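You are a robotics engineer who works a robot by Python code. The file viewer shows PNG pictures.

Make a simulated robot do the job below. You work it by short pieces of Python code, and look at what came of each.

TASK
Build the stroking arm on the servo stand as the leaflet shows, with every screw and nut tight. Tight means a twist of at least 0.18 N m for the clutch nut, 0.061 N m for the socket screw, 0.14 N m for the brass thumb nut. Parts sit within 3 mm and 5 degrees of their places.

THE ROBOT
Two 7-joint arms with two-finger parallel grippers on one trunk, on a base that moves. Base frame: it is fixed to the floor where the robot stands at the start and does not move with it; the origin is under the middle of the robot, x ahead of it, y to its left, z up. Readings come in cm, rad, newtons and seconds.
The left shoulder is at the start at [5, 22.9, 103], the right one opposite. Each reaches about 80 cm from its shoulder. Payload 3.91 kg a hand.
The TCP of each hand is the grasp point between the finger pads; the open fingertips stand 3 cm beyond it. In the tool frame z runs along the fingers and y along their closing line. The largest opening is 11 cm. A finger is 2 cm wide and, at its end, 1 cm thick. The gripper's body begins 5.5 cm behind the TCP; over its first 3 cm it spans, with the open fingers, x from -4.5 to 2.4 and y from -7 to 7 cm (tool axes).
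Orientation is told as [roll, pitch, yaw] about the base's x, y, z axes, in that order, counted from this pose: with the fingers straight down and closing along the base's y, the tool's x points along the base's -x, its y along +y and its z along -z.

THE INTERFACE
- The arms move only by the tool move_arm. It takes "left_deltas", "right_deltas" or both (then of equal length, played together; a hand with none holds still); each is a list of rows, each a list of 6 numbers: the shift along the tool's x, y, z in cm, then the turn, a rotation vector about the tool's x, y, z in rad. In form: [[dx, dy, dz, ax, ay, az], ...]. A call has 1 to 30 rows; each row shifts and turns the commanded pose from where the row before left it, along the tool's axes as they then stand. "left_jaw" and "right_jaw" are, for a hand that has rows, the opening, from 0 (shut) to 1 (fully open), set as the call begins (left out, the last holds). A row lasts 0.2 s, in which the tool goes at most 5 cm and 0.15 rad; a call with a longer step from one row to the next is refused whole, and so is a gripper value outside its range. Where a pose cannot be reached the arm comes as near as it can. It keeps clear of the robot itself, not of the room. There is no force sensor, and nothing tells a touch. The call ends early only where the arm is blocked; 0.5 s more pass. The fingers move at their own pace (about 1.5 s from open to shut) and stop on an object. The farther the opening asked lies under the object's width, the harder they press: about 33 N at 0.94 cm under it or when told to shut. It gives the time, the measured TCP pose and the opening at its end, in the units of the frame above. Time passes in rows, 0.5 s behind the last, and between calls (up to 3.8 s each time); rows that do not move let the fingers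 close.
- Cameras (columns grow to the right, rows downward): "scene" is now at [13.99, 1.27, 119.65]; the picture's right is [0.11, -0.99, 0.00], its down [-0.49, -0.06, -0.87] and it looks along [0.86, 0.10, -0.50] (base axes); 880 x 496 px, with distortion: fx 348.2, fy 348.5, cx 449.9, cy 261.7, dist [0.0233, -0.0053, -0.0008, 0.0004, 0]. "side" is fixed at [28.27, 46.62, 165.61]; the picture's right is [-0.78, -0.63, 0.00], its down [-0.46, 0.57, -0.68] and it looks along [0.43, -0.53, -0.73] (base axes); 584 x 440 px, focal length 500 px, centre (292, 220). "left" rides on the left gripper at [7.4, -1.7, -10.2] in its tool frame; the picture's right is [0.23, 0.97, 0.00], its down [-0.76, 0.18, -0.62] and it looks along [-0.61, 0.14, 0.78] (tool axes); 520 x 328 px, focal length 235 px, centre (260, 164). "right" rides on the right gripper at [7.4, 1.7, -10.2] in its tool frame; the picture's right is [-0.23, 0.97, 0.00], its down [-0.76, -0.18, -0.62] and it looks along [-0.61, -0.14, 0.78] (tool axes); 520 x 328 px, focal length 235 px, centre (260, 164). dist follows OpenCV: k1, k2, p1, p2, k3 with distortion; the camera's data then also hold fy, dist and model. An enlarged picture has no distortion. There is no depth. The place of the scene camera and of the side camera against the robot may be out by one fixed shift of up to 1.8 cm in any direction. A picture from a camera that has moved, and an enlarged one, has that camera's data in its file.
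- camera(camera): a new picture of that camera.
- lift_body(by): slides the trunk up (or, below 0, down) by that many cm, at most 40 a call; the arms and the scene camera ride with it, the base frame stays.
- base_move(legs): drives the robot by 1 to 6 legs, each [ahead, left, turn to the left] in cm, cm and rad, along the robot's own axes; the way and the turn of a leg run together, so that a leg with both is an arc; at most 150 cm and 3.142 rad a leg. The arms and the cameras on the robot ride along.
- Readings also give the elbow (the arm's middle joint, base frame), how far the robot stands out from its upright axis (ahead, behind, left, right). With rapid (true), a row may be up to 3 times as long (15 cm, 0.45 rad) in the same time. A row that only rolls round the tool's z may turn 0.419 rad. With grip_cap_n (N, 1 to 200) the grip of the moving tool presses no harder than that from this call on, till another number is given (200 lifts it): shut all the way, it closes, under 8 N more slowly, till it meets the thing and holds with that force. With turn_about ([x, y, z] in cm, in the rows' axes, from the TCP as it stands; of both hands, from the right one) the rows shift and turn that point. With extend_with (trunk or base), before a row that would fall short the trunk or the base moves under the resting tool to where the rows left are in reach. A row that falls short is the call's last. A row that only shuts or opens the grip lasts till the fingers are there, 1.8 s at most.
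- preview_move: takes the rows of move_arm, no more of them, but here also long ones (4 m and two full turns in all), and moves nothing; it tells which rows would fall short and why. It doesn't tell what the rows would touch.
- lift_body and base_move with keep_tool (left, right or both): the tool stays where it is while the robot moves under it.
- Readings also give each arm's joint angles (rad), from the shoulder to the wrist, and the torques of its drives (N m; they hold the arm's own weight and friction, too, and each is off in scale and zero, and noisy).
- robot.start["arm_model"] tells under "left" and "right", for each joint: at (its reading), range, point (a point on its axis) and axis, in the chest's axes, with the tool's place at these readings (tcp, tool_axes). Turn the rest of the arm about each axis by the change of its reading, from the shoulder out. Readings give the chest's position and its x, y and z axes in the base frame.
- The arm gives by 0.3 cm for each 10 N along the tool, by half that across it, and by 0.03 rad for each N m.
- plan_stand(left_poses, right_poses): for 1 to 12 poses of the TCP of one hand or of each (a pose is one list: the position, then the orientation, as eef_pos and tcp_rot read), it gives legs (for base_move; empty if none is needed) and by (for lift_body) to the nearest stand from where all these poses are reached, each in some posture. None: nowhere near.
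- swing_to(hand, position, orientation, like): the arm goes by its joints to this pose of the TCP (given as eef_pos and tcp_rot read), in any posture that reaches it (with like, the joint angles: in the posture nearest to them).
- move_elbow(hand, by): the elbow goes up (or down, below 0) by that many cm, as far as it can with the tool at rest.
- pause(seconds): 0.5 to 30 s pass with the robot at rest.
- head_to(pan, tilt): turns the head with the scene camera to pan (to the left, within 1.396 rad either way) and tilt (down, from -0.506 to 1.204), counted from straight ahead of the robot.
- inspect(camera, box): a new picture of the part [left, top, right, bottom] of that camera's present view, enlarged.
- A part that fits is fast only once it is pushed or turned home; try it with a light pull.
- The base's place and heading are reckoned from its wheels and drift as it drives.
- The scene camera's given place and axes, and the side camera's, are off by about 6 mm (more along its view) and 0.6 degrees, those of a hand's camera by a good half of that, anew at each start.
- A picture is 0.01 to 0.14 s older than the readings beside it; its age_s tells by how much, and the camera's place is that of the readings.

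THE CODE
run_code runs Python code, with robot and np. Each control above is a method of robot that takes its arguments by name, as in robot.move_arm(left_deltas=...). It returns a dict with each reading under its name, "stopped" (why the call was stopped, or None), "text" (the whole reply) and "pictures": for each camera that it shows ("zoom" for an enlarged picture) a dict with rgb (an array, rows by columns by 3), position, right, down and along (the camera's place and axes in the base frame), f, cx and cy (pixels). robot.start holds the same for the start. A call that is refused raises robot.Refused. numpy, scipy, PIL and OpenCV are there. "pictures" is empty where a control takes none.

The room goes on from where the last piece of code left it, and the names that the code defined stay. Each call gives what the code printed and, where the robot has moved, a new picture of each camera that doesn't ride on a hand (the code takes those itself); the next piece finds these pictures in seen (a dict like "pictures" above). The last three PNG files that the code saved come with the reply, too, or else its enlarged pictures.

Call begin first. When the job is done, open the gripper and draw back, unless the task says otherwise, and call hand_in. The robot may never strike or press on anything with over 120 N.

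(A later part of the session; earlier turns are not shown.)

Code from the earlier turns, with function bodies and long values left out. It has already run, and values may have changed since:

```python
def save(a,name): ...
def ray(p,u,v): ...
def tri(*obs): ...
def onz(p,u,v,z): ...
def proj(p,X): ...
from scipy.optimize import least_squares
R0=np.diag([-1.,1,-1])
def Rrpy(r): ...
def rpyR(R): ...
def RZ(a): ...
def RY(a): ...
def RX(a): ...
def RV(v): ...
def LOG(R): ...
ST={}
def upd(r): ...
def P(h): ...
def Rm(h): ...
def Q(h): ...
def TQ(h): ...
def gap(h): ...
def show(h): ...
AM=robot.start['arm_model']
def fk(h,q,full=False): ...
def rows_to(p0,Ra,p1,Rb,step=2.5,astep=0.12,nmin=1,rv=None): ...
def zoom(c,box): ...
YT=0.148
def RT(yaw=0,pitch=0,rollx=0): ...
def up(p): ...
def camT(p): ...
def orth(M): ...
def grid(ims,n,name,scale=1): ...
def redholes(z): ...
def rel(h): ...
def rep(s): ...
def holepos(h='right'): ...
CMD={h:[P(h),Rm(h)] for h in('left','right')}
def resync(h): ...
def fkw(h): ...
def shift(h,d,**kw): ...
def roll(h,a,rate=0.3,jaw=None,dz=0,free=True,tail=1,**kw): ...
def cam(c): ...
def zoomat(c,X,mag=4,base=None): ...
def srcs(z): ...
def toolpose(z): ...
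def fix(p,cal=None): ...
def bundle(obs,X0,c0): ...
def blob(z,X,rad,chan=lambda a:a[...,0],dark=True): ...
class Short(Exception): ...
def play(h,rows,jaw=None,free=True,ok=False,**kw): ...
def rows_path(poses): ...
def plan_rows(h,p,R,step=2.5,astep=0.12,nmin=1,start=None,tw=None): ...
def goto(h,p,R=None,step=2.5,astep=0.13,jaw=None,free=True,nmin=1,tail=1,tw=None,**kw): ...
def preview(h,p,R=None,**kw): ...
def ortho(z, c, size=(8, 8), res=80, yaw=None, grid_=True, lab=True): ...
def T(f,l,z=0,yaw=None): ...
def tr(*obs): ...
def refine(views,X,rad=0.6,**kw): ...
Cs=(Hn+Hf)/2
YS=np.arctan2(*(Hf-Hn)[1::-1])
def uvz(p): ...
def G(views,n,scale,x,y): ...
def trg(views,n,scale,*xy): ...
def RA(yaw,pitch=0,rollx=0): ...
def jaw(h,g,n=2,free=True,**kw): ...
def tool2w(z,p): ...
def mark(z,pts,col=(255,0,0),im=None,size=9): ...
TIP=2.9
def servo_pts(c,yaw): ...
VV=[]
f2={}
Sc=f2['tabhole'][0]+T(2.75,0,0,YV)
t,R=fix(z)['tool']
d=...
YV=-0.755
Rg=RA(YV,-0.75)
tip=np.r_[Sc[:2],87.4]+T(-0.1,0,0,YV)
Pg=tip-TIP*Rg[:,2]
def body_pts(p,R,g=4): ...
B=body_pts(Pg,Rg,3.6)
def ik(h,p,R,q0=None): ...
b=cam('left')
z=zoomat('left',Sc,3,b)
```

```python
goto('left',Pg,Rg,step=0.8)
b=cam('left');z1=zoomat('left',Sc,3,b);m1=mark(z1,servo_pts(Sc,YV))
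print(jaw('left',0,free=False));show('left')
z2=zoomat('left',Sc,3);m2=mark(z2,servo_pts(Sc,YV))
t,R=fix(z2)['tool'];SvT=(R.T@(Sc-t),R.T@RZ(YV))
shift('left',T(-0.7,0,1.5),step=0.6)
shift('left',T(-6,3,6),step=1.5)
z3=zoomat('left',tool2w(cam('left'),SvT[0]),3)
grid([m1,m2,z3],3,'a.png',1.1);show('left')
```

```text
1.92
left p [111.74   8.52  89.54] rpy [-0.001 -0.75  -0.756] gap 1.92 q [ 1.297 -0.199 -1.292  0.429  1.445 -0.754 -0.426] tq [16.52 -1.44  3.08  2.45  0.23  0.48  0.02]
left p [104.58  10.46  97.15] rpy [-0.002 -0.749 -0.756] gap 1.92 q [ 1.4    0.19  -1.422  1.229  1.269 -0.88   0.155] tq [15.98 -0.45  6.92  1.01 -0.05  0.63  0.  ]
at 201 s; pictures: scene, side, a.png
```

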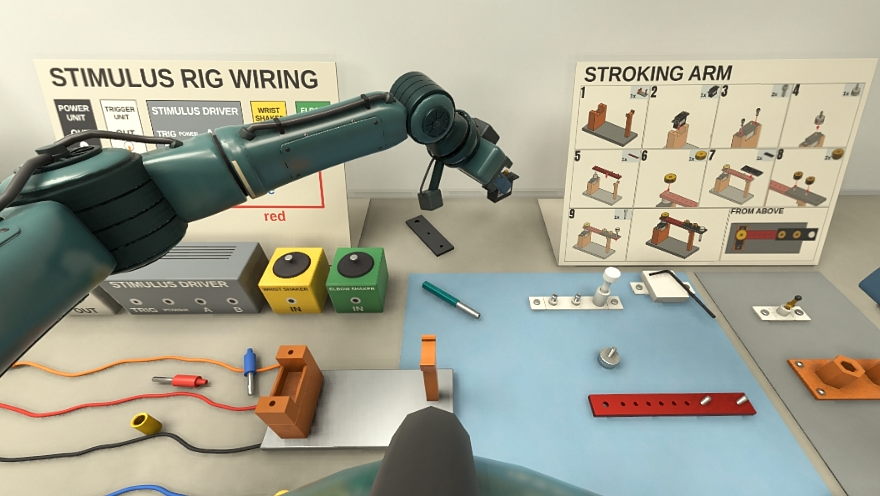

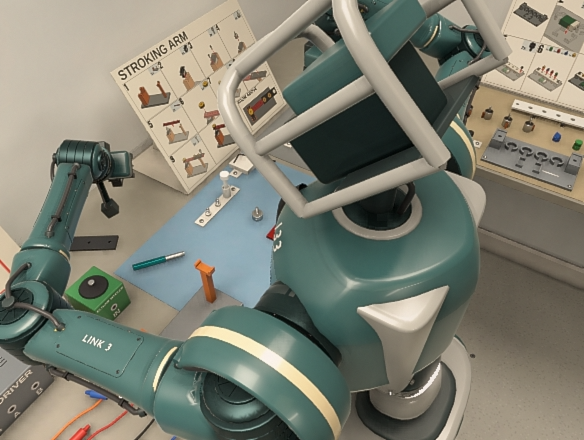

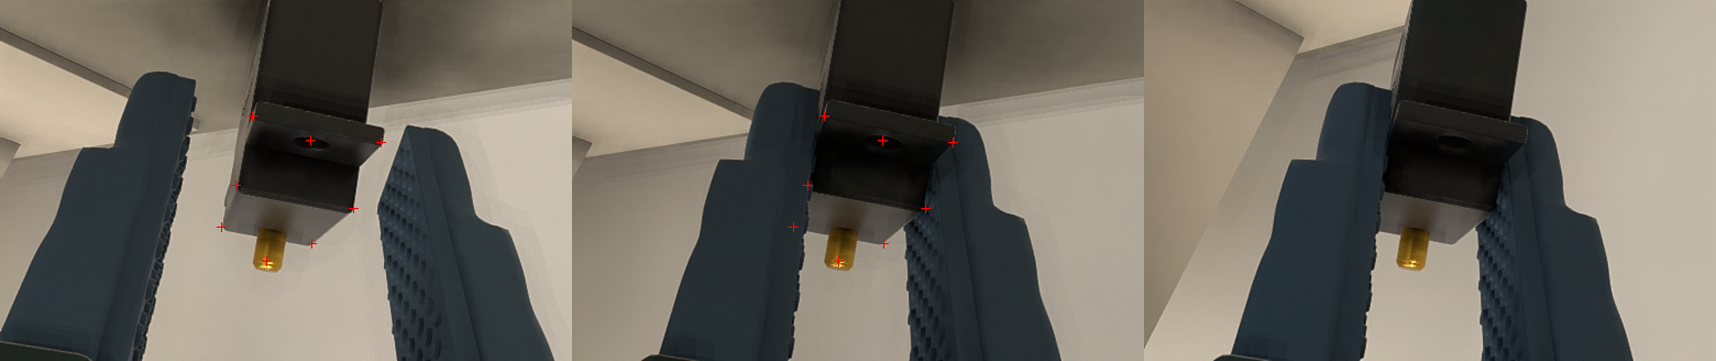

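```python
Rp=RT(-0.1,-0.75);zc=Sc[2]
Sn=T(99,-4.5,zc+0.03)
Pp=Sn-Rp@SvT[0]
goto('left',Pp+[0,0,6],Rp)
goto('left',Pp+[0,0,0.6],Rp,step=1.5)
goto('left',Pp+[0,0,-0.05],Rp,step=0.2,free=False);show('left')
jaw('left',5,free=False)
goto('left',Pp-5*Rp[:,2],Rp,step=1.2)
YV2=YT-0.1
Rg=RA(YV2,0)
goto('left',Sn+[0,0,8.5],Rg)
b=cam('left');z=zoomat('left',Sn,3,b)
grid([mark(z,servo_pts(Sn,YV2)),ortho(z,Sn,(5,9),55,YV2)],2,'a.png',1.5);show('left')
```

```text
left p [96.5  10.09 89.69] rpy [-0.002 -0.747  0.047] gap 1.92 q [ 1.318  0.093 -1.639  1.548  0.572 -1.368  1.492] tq [14.07 -1.28  6.67  1.38 -0.6  -0.02 -0.03]
left p [98.46 10.32 96.69] rpy [-0.004  0.006  0.046] gap 5.03 q [ 1.471 -0.182 -1.309  0.764  1.307 -1.689  0.817] tq [15.65  0.15  4.36  1.54 -0.03  0.    0.02]
at 210 s; pictures: scene, side, a.png
```

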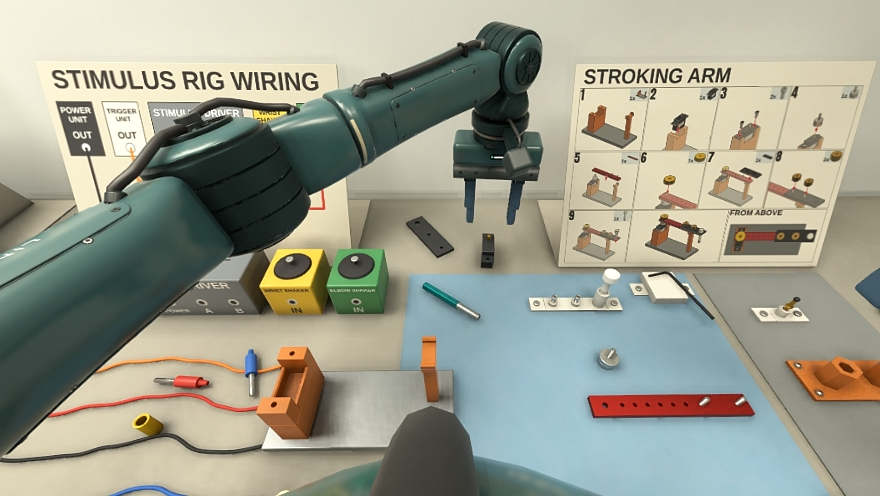

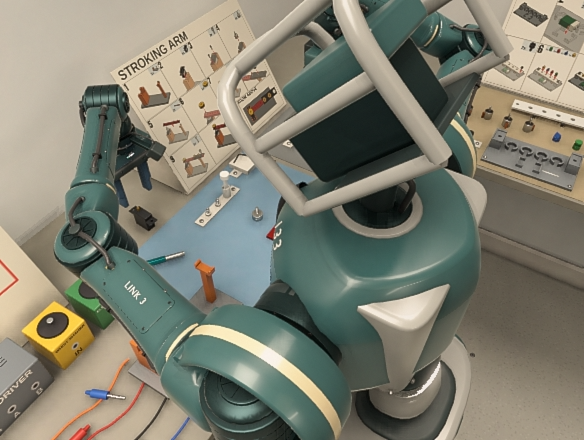

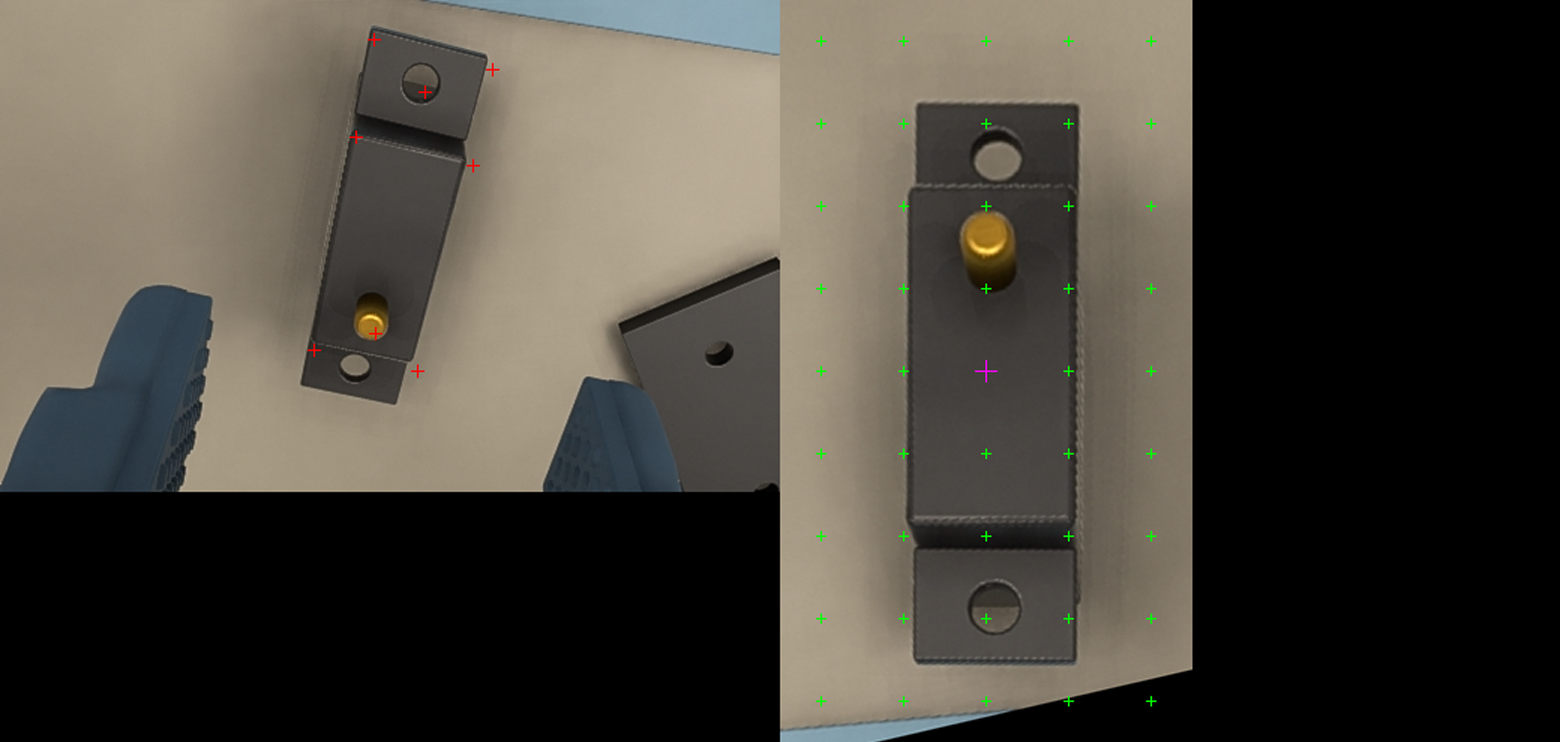

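```python
Sn2=Sn+T(-0.12,-0.12,0,YV2);YV2-=0.005;Rg=RA(YV2)
goto('left',np.r_[Sn2[:2],92],Rg,step=1.5)
goto('left',np.r_[Sn2[:2],90.2],Rg,step=0.6)
print(jaw('left',0,free=False))
z2=zoomat('left',Sn2,2.5)
shift('left',[0,0,1.5],step=0.5);shift('left',T(-3,2,11),step=2)
b=cam('left');z3=zoomat('left',tool2w(b,[0.8,0,2.1]),2.5,b)
grid([mark(z2,servo_pts(Sn2,YV2)),z3],2,'a.png',1.7);show('left')
t,R=fix(z2)['tool'];SvT=(R.T@(Sn2-t),R.T@RZ(YV2));print(SvT)
```

```text
1.89
left p [ 95.21  11.52 102.7 ] rpy [-0.004  0.001  0.04 ] gap 1.89 q [ 1.522 -0.061 -1.234  1.04   1.353 -1.834  0.958] tq [15.09 -0.13  5.33  1.    0.03 -0.03 -0.05]
(array([0.021, 0.048, 2.141]), array([[-1.   ,  0.003,  0.001],
       [ 0.003,  1.   , -0.004],
       [-0.001, -0.004, -1.   ]]))
at 216 s; pictures: scene, side, a.png
```

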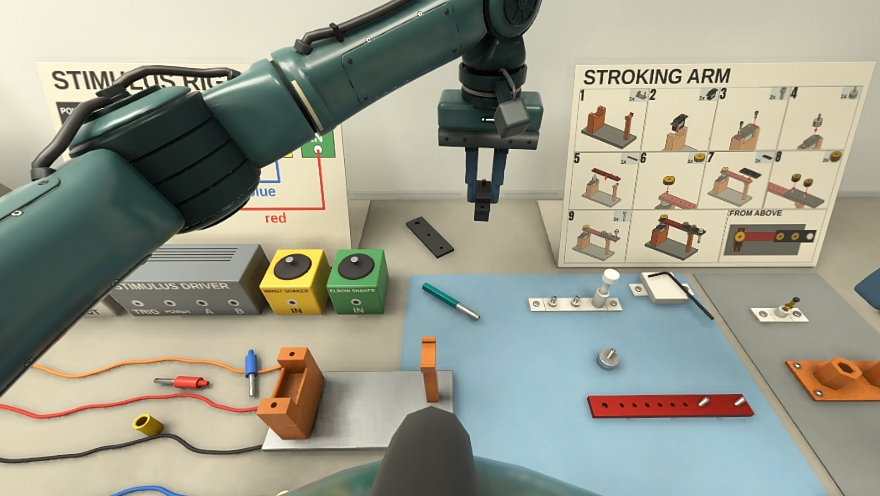

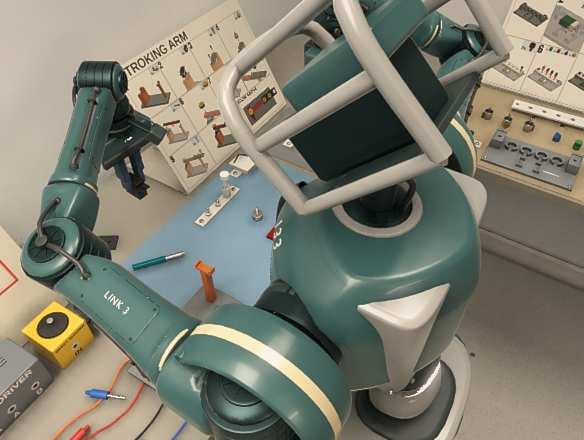

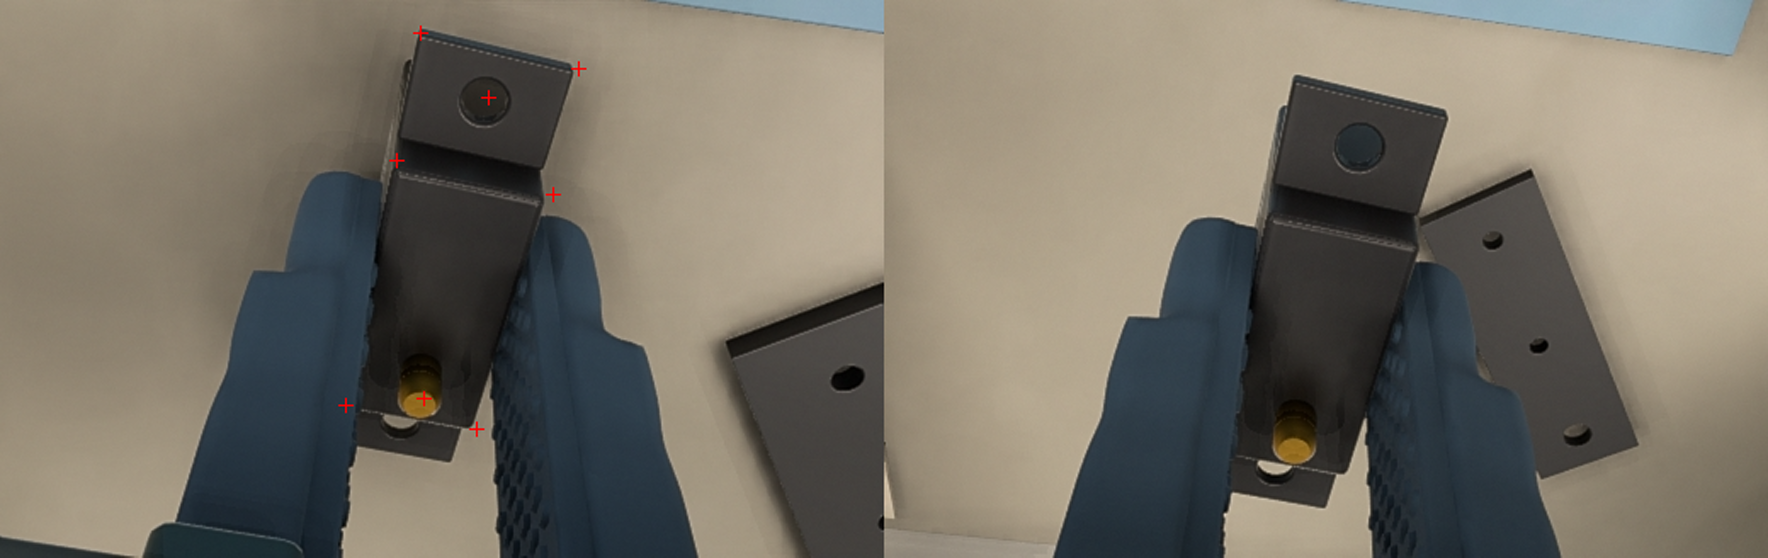

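```python
goto('left',T(90,10,106),RA(YS))
r=upd(robot.base_move(legs=[[-7,7,0]]));upd(robot.pause(seconds=1));resync('left');resync('right')
print(ST['robot x, y, heading'],uvz(ST['chest position']))
VS=[]
for d,yaw in [([3.5,4,9],0),([3.5,-4,9],0),([1,3,10],-1.3),([4.5,0,9],0.0)]:
    goto('left',Cs+T(*d,YS),RA(YS+yaw));VS.append(zoomat('left',Cs,2.6));print(Q('left'))
grid(VS,2,'a.png',1.5)
```

```text
[35.36, 15.4, 0.149] [ 37.129  10.055 114.49 ]
[ 1.644  0.688 -1.421  1.958  1.696 -1.728  1.274]
[ 1.656  0.436 -1.443  1.85   1.688 -1.705  1.415]
[ 1.623  0.67  -1.353  2.033  1.723 -1.773  0.065]
[ 1.665  0.55  -1.438  1.866  1.7   -1.723  1.314]
at 228 s; pictures: scene, side, a.png
```

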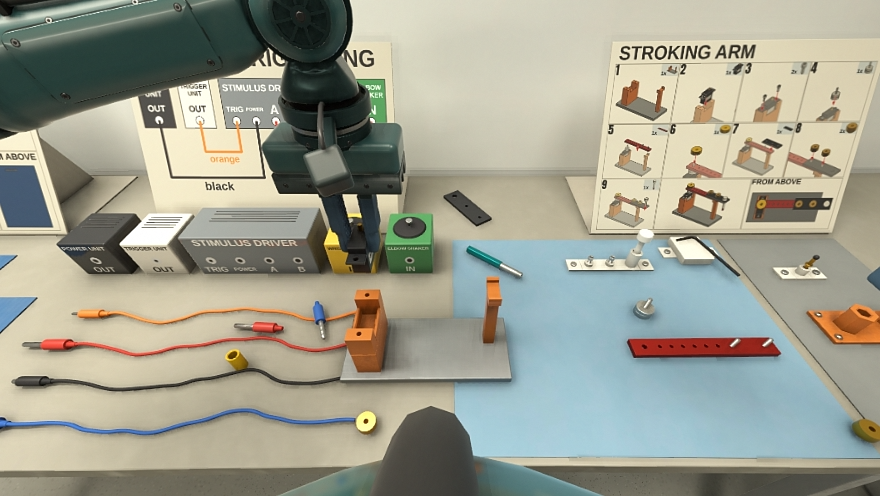

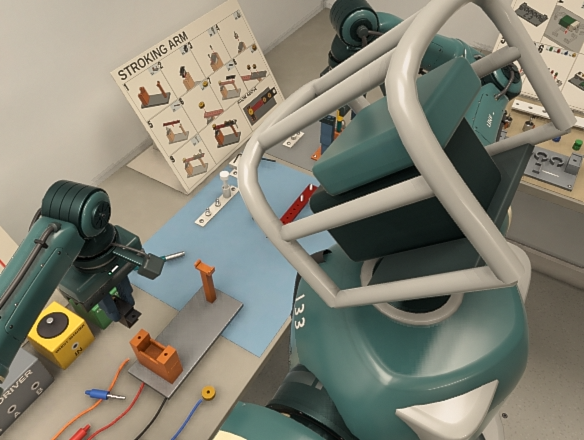

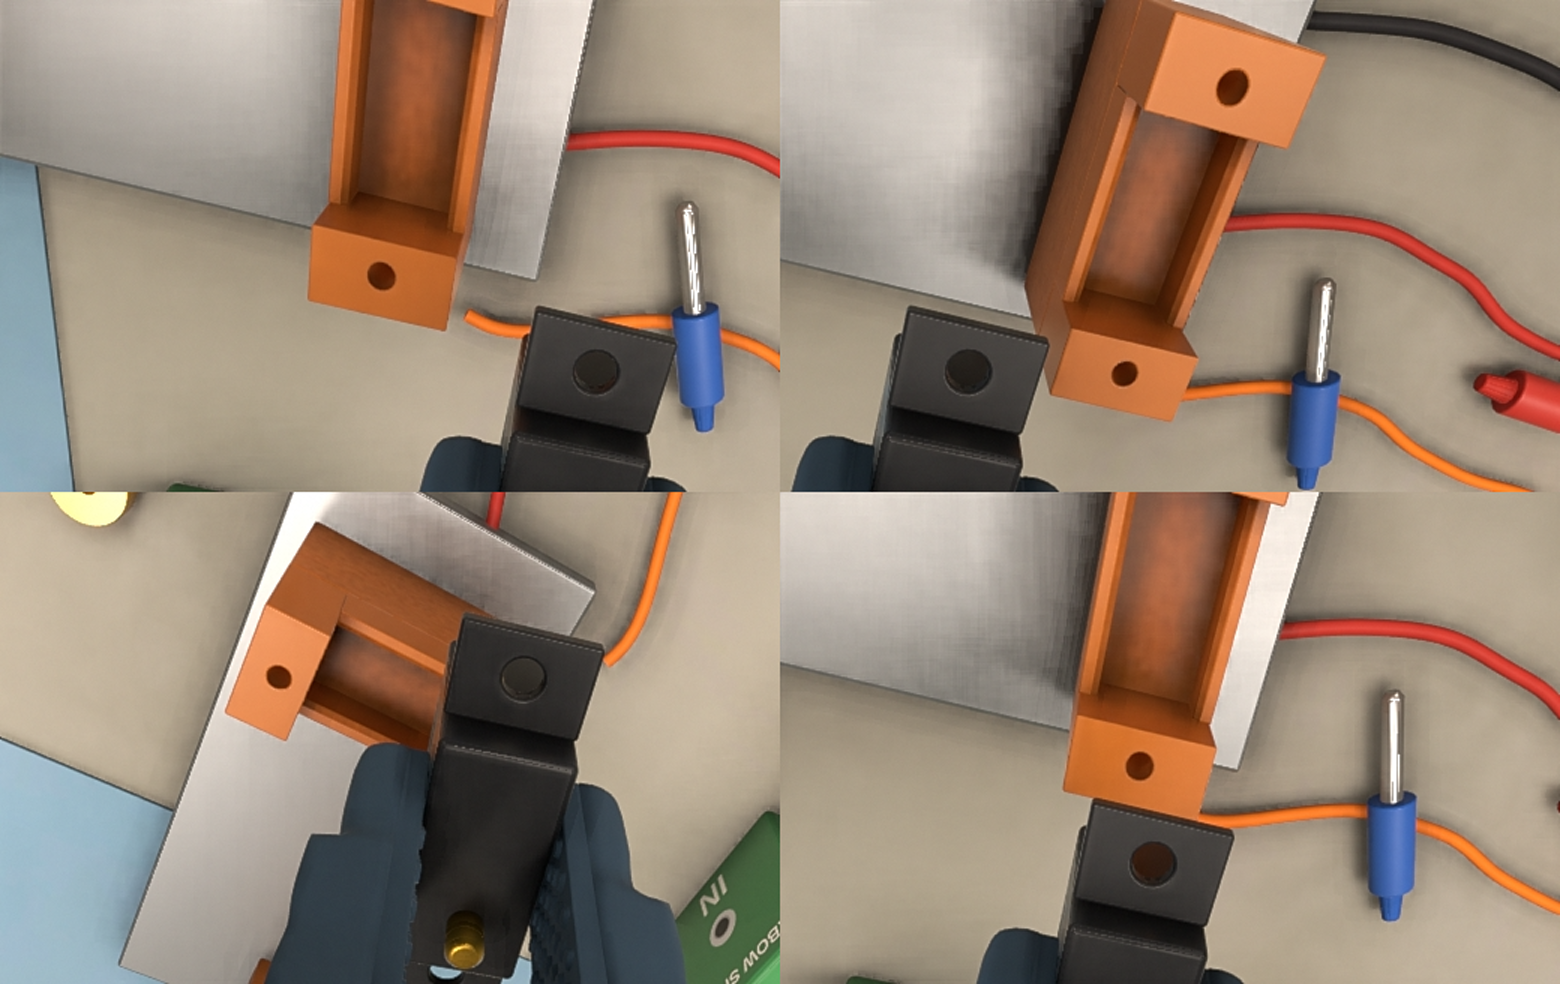

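```python
a=trg(VS,2,1.5,(381,276),(1124,373),(1139,766));b=trg(VS,2,1.5,(1233,87),(279,677));print(a,b)
for p in [(381,276),(1124,373),(1139,766),(1233,87),(279,677)]:
    z,u,v=G(VS,2,1.5,*p);print(onz(fix(z),u,v,93.64))
def intool(z,u,v,zt=None,yt=None,xt=None):
    zf=fix(z);t,R=zf['tool'];o,d=ray(zf,u,v);o=R.T@(o-t);d=R.T@d
    k,val=(2,zt) if zt is not None else (1,yt) if yt is not None else (0,xt)
    return o+d*(val-o[k])/d[k]
def ortho_tool(z,c,size=(5,9),res=80):
    zf=fix(z);t,R=zf['tool'];q=dict(z);q['cam']='side';q['Rc']=np.eye(3)
    M=R0@R.T
    q['position']=M@(zf['position']-t)
    for k in('right','down','along'): q[k]=M@zf[k]
    return ortho(q,R0@np.array(c,float),size,res,0)
grid([ortho_tool(z3,[0,0,2.14],(4,8),100),ortho_tool(z3,[0,0,2.14-.76],(4,8),100),ortho(VS[1],Cs,(5,8),100,YS)],3,'a.png')
```

```text
(array([72.827, 30.4  , 93.456]), [0.012, 0.02, 0.029]) (array([67.329, 29.682, 93.512]), [0.03, 0.03])
[72.765 30.426 93.64 ]
[72.789 30.347 93.64 ]
[72.753 30.357 93.64 ]
[67.356 29.645 93.64 ]
[67.295 29.743 93.64 ]
at 228 s; pictures: a.png
```

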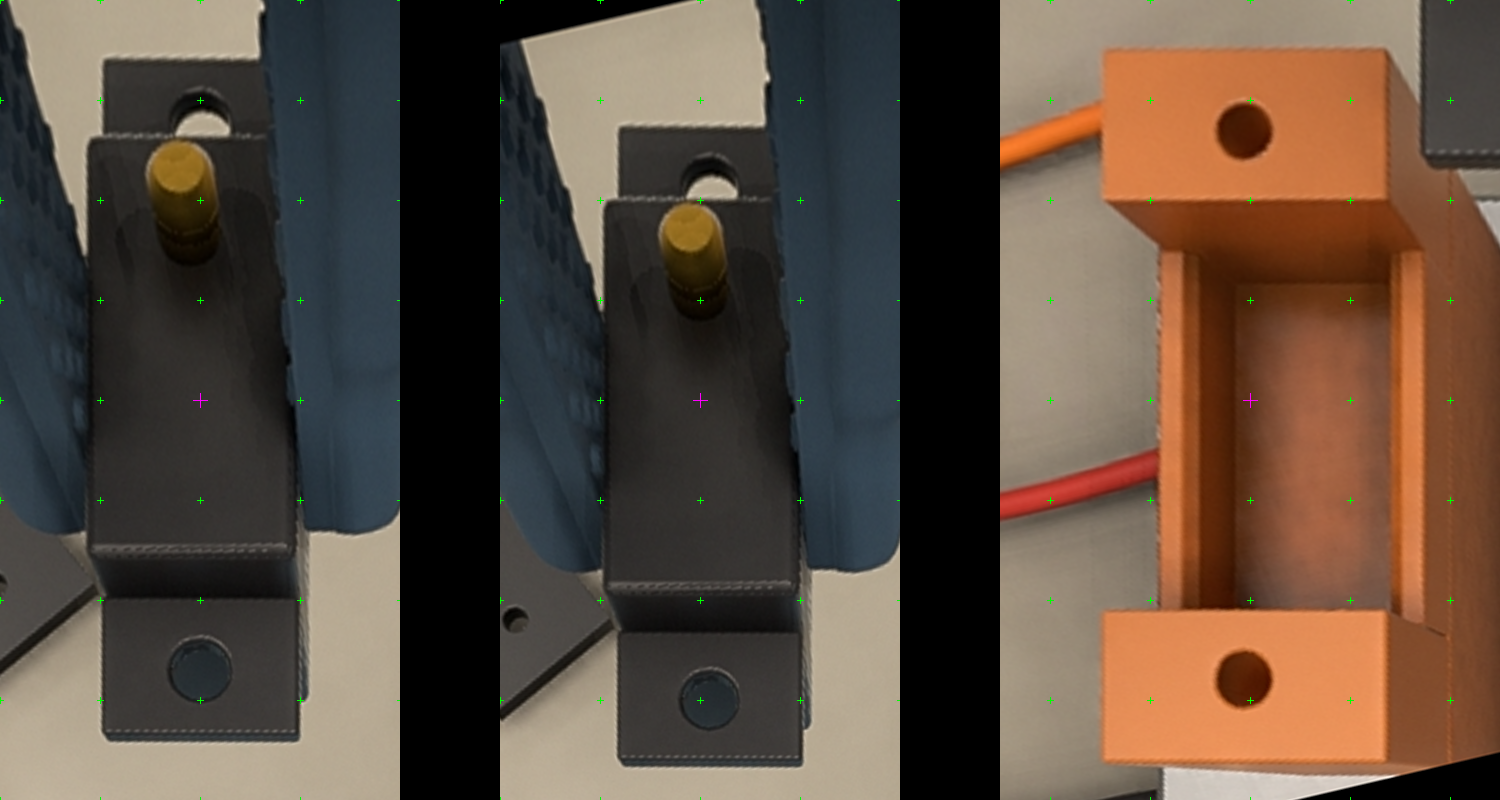

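```python
def jac(h):
    p,R,pts,axs=fk(h,Q(h),True);C=orth(np.array(ST['chest axes']).T)
    return np.array([np.r_[C@np.cross(a,(p-x)/100),C@a] for x,a in zip(pts,axs)])
def force(h,t0):
    # force on the hand from the world, estimated from drive torques
    J=jac(h);d=TQ(h)-t0;w=1/np.array([.4,.4,.25,.25,.1,.1,.05])
    return -np.linalg.lstsq(J[:,:3]*w[:,None],d*w,rcond=None)[0]
def dev(h): return (P(h)+1.5*fkw(h)[0])/2.5-CMD[h][0]
Cs=np.array([70.08,30.04,93.52])
Rg=RA(YS)
Ph=Cs+T(-0.06,0,5.19+0.4,YS)
goto('left',Ph+[0,0,2],Rg);goto('left',Ph,Rg,step=0.5,tail=2)
z=zoomat('left',Cs+T(-2,0,1,YS),3);s=zoomat('scene',Cs+[0,0,1],7)
t,R=fix(z)['tool'];print(RZ(-YS)@(t-Ph),dev('left'))
grid([ortho(z,Cs,(5,8),100,YS),s],2,'a.png')
```

```text
[ 0.001 -0.102  0.14 ] [ 0.026 -0.075  0.158]
at 230 s; pictures: scene, side, a.png
```

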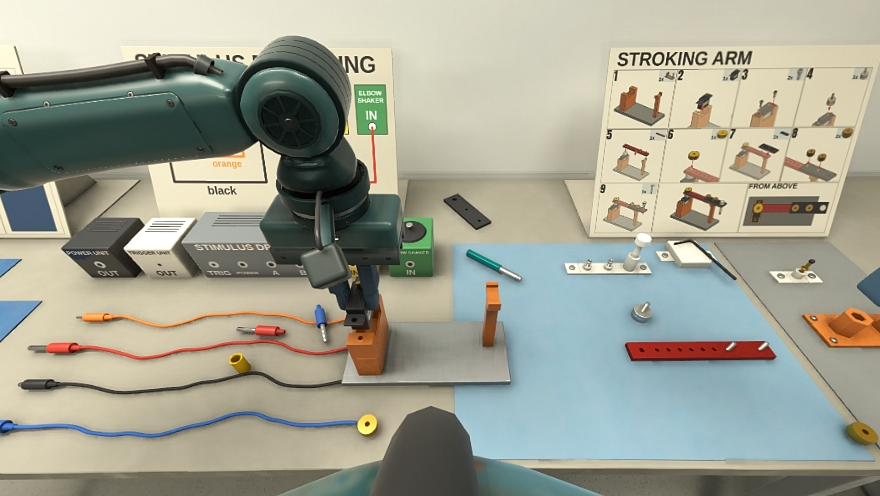

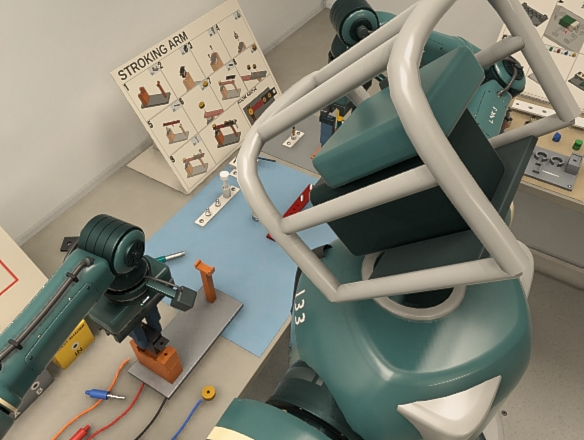

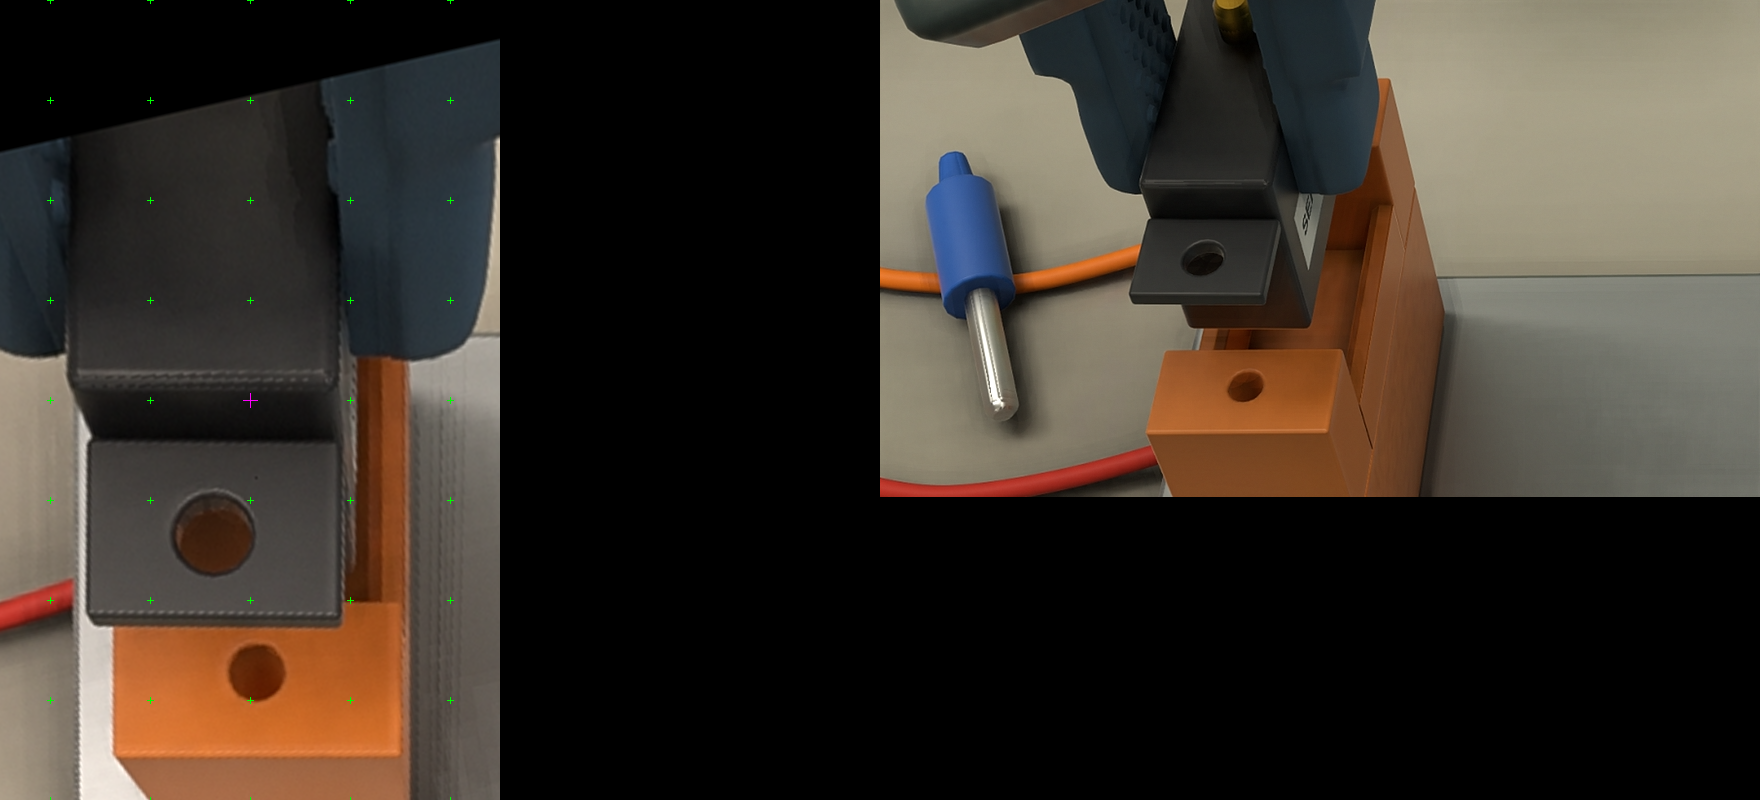

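```python
def descend(h,dist,step=0.2,fmax=6,lag=0.22,d=(0,0,-1),quiet=False,t0=None):
    d=np.array(d,float);n=int(np.ceil(dist/step));out=[]
    d0=dev(h)
    for i in range(n):
        shift(h,d*dist/n,free=False,tail=1)
        if t0 is None: t0=TQ(h).copy()
        F=force(h,t0);e=dev(h)-d0
        if not quiet: print(i,'cmd z %.2f'%CMD[h][0][2],'dev',np.round(e,2),'F',np.round(F,1))
        if -F@d>fmax or -e@d>lag: return False
    return True
shift('left',T(0.03,0.02,0,YS),free=False)
print(descend('left',1.6,0.2))
z=zoomat('left',Cs+T(-2,0,1,YS),3);s=zoomat('scene',Cs+[0,0,1],7)
grid([ortho(z,Cs,(5,8),100,YS),s],2,'a.png')
```

```text
0 cmd z 98.93 dev [ 0.02 -0.07  0.01] F [-0. -0. -0.]
1 cmd z 98.73 dev [ 0.04  0.04 -0.01] F [ 0.1  0.1 -0.1]
2 cmd z 98.53 dev [ 0.06  0.03 -0.07] F [ 0.1  0.  -0.3]
3 cmd z 98.33 dev [ 0.07  0.03 -0.06] F [0.1 0.1 0.2]
4 cmd z 98.13 dev [ 0.08 -0.01 -0.08] F [ 0.1  0.1 -0.1]
5 cmd z 97.93 dev [ 0.05  0.02 -0.11] F [ 0.1  0.1 -0.2]
6 cmd z 97.73 dev [ 0.06  0.02 -0.03] F [0.1 0.2 0. ]
7 cmd z 97.53 dev [ 0.06 -0.02  0.04] F [-0.4  0.1  0.4]
True
at 235 s; pictures: scene, side, a.png
```

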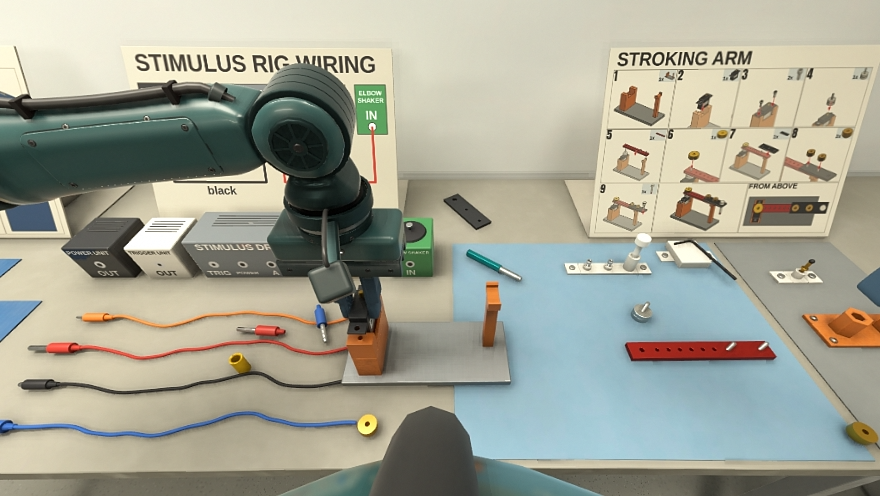

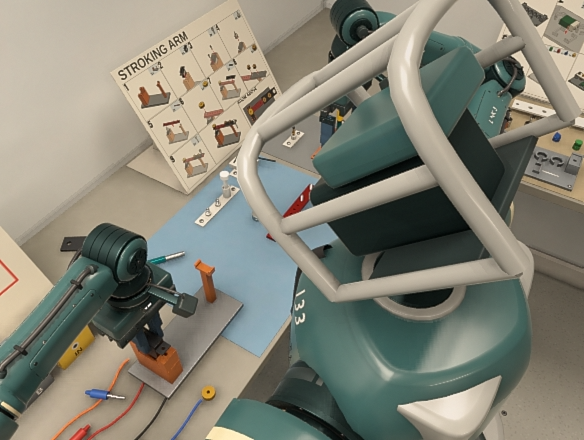

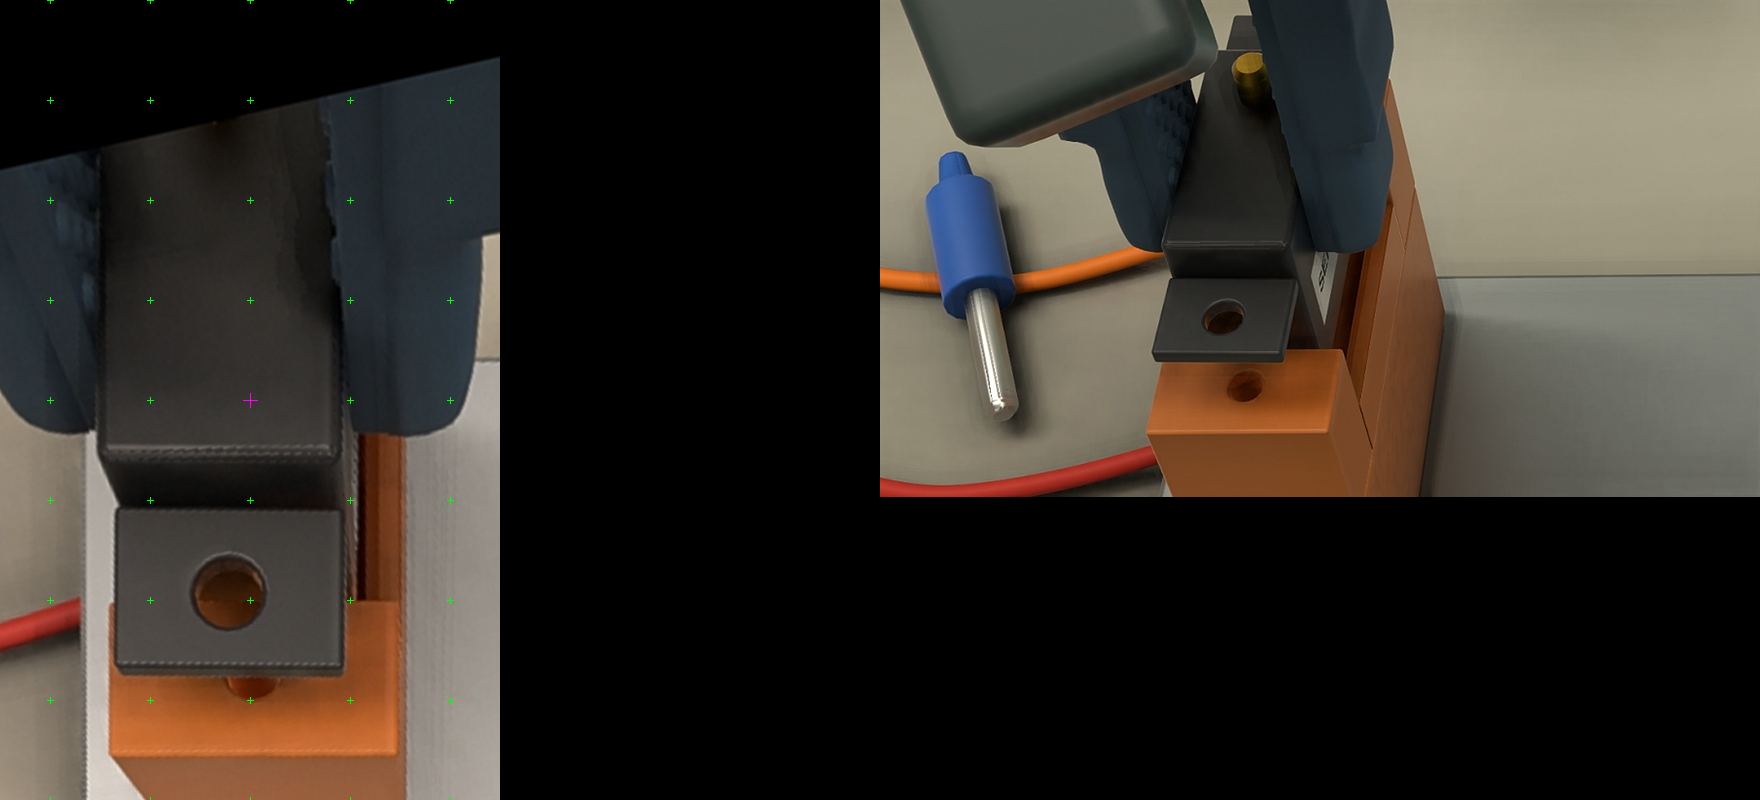

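```python
t0=TQ('left').copy()
print(descend('left',2.1,0.15,fmax=6,lag=0.3,t0=t0))
z=zoomat('left',Cs+T(-2,0,1,YS),3);s=zoomat('scene',Cs+[0,0,1],7)
grid([ortho(z,Cs,(5,8),100,YS),s],2,'a.png');print(fix(z)['tool'][0])
```

```text
0 cmd z 97.39 dev [-0.01  0.18  0.02] F [ 0.5 -0.3 -0.9]
1 cmd z 97.25 dev [0.02 0.13 0.02] F [ 0.2 -0.  -0.3]
2 cmd z 97.11 dev [ 0.02  0.12 -0.07] F [ 0.2 -0.  -0.2]
3 cmd z 96.97 dev [ 0.    0.12 -0.07] F [ 0.3  0.1 -0.2]
4 cmd z 96.83 dev [ 0.    0.11 -0.05] F [ 0.6 -0.5 -0.1]
5 cmd z 96.69 dev [-0.01  0.09 -0.06] F [ 0.5 -0.2  0.3]
6 cmd z 96.55 dev [-0.01  0.06 -0.18] F [ 0.6  0.1 -0.4]
7 cmd z 96.41 dev [-0.01  0.06 -0.08] F [ 0.6  0.2 -0.5]
8 cmd z 96.27 dev [ 0.    0.04 -0.07] F [ 0.4  0.2 -0.3]
9 cmd z 96.13 dev [-0.01  0.08 -0.13] F [ 0.3  0.1 -0.3]
10 cmd z 95.99 dev [-0.03  0.07 -0.04] F [0.3 0.2 1.2]
11 cmd z 95.85 dev [0.03 0.08 0.09] F [0.2 0.6 4.4]
12 cmd z 95.71 dev [-0.01  0.08  0.2 ] F [0.2 0.8 6.4]
False
[70.09  30.002 96.02 ]
at 242 s; pictures: scene, side, a.png
```

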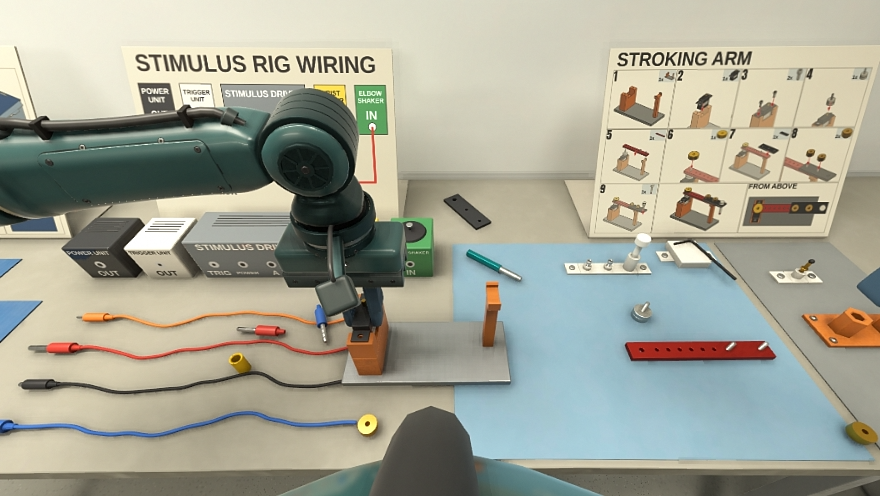

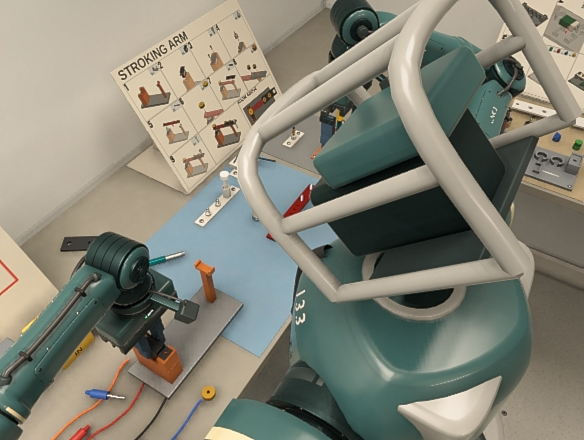

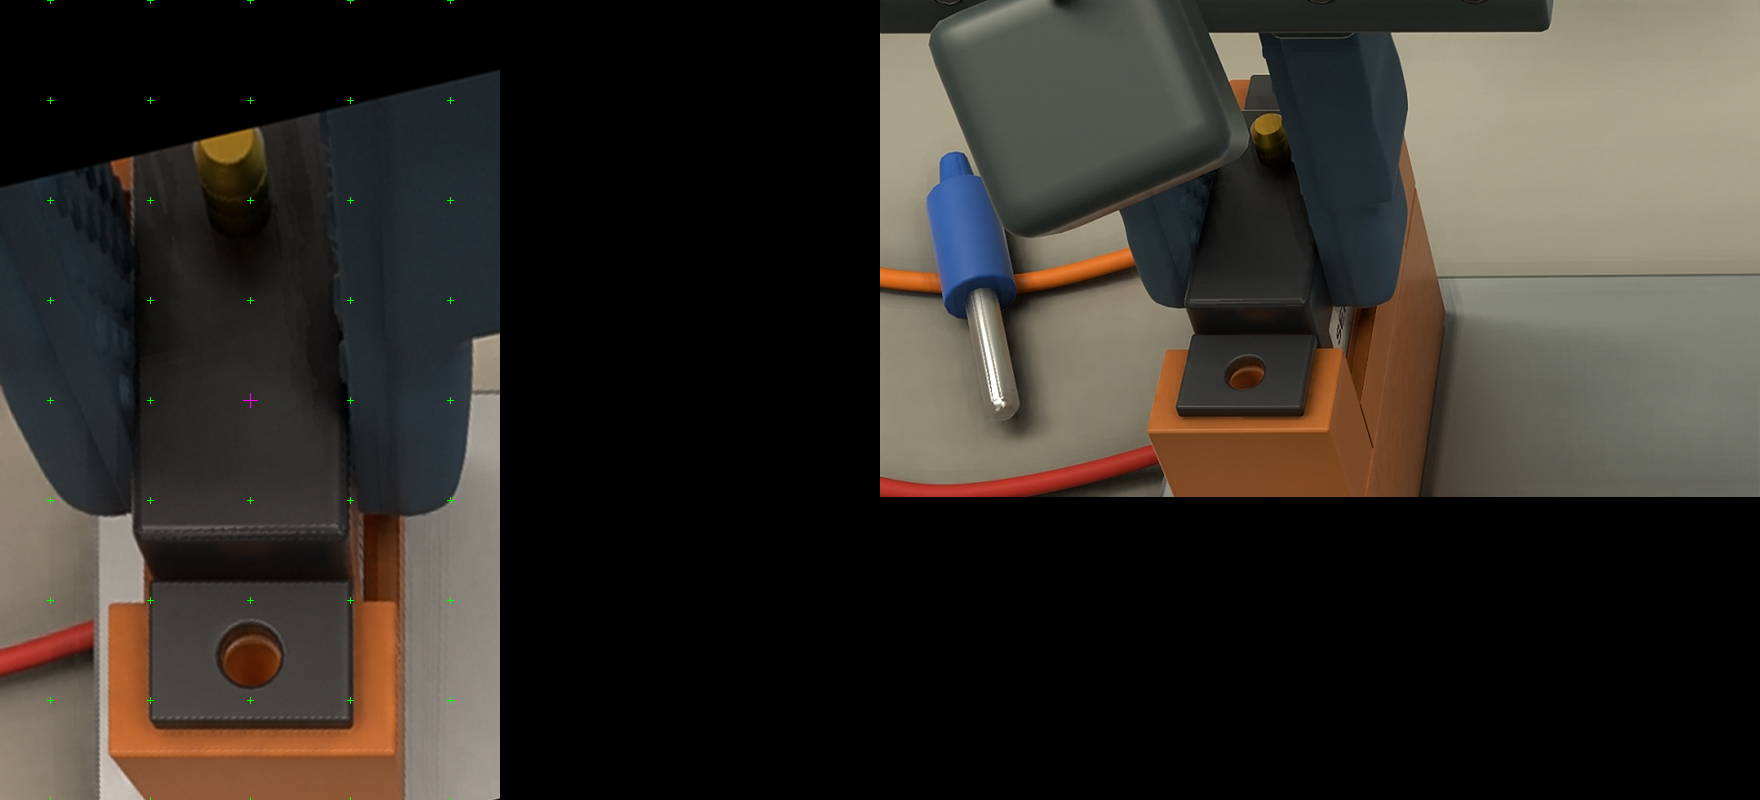

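```python
shift('left',[0,0,0.2],free=False)
jaw('left',4.5,free=False)
shift('left',[0,0,3],step=1)
goto('left',Cs+T(5,0,8,YS),RA(YS),jaw=1)
z=zoomat('left',Cs+T(1,0,0,YS),2.6)
goto('left',T(76,38,106),RT(0))
o1=ortho(z,Cs,(5,9),80,YS)
resync('right')
goto('right',T(80,-18,108),RT(0))
VK=[];VC=[]
Ck=T(91,-28,86.5);Cc=T(88.5,-14,86.5)
for (u,v,h,yaw,pit) in [(87,-10,99,0,0),(85,-20,100,0.0,0),(86,-27,100,0.3,0),(86,-18,100,-1.2,0),(84,-22,101,0.9,0)]:
    goto('right',T(u,v,h),RT(yaw,pit));b=cam('right');VK.append(zoomat('right',Ck,3,b));VC.append(zoomat('right',Cc,3.5,b));print(Q('right'))
grid([o1],1,'a.png');grid(VC,3,'b.png',1.1);grid(VK,3,'c.png',1.1)
```

```text
[ 1.653  0.728 -1.604  1.609 -1.508  1.587 -2.257]
[ 1.662  0.993 -1.581  1.684 -1.511  1.627 -2.447]
[ 1.649  1.079 -1.567  1.56  -1.534  1.646 -2.955]
[ 1.719  0.918 -1.642  1.649 -1.482  1.614 -1.215]
[ 1.815  1.045 -1.735  1.709 -1.447  1.6    2.896]
at 264 s; pictures: scene, side, a.png, b.png, c.png
```

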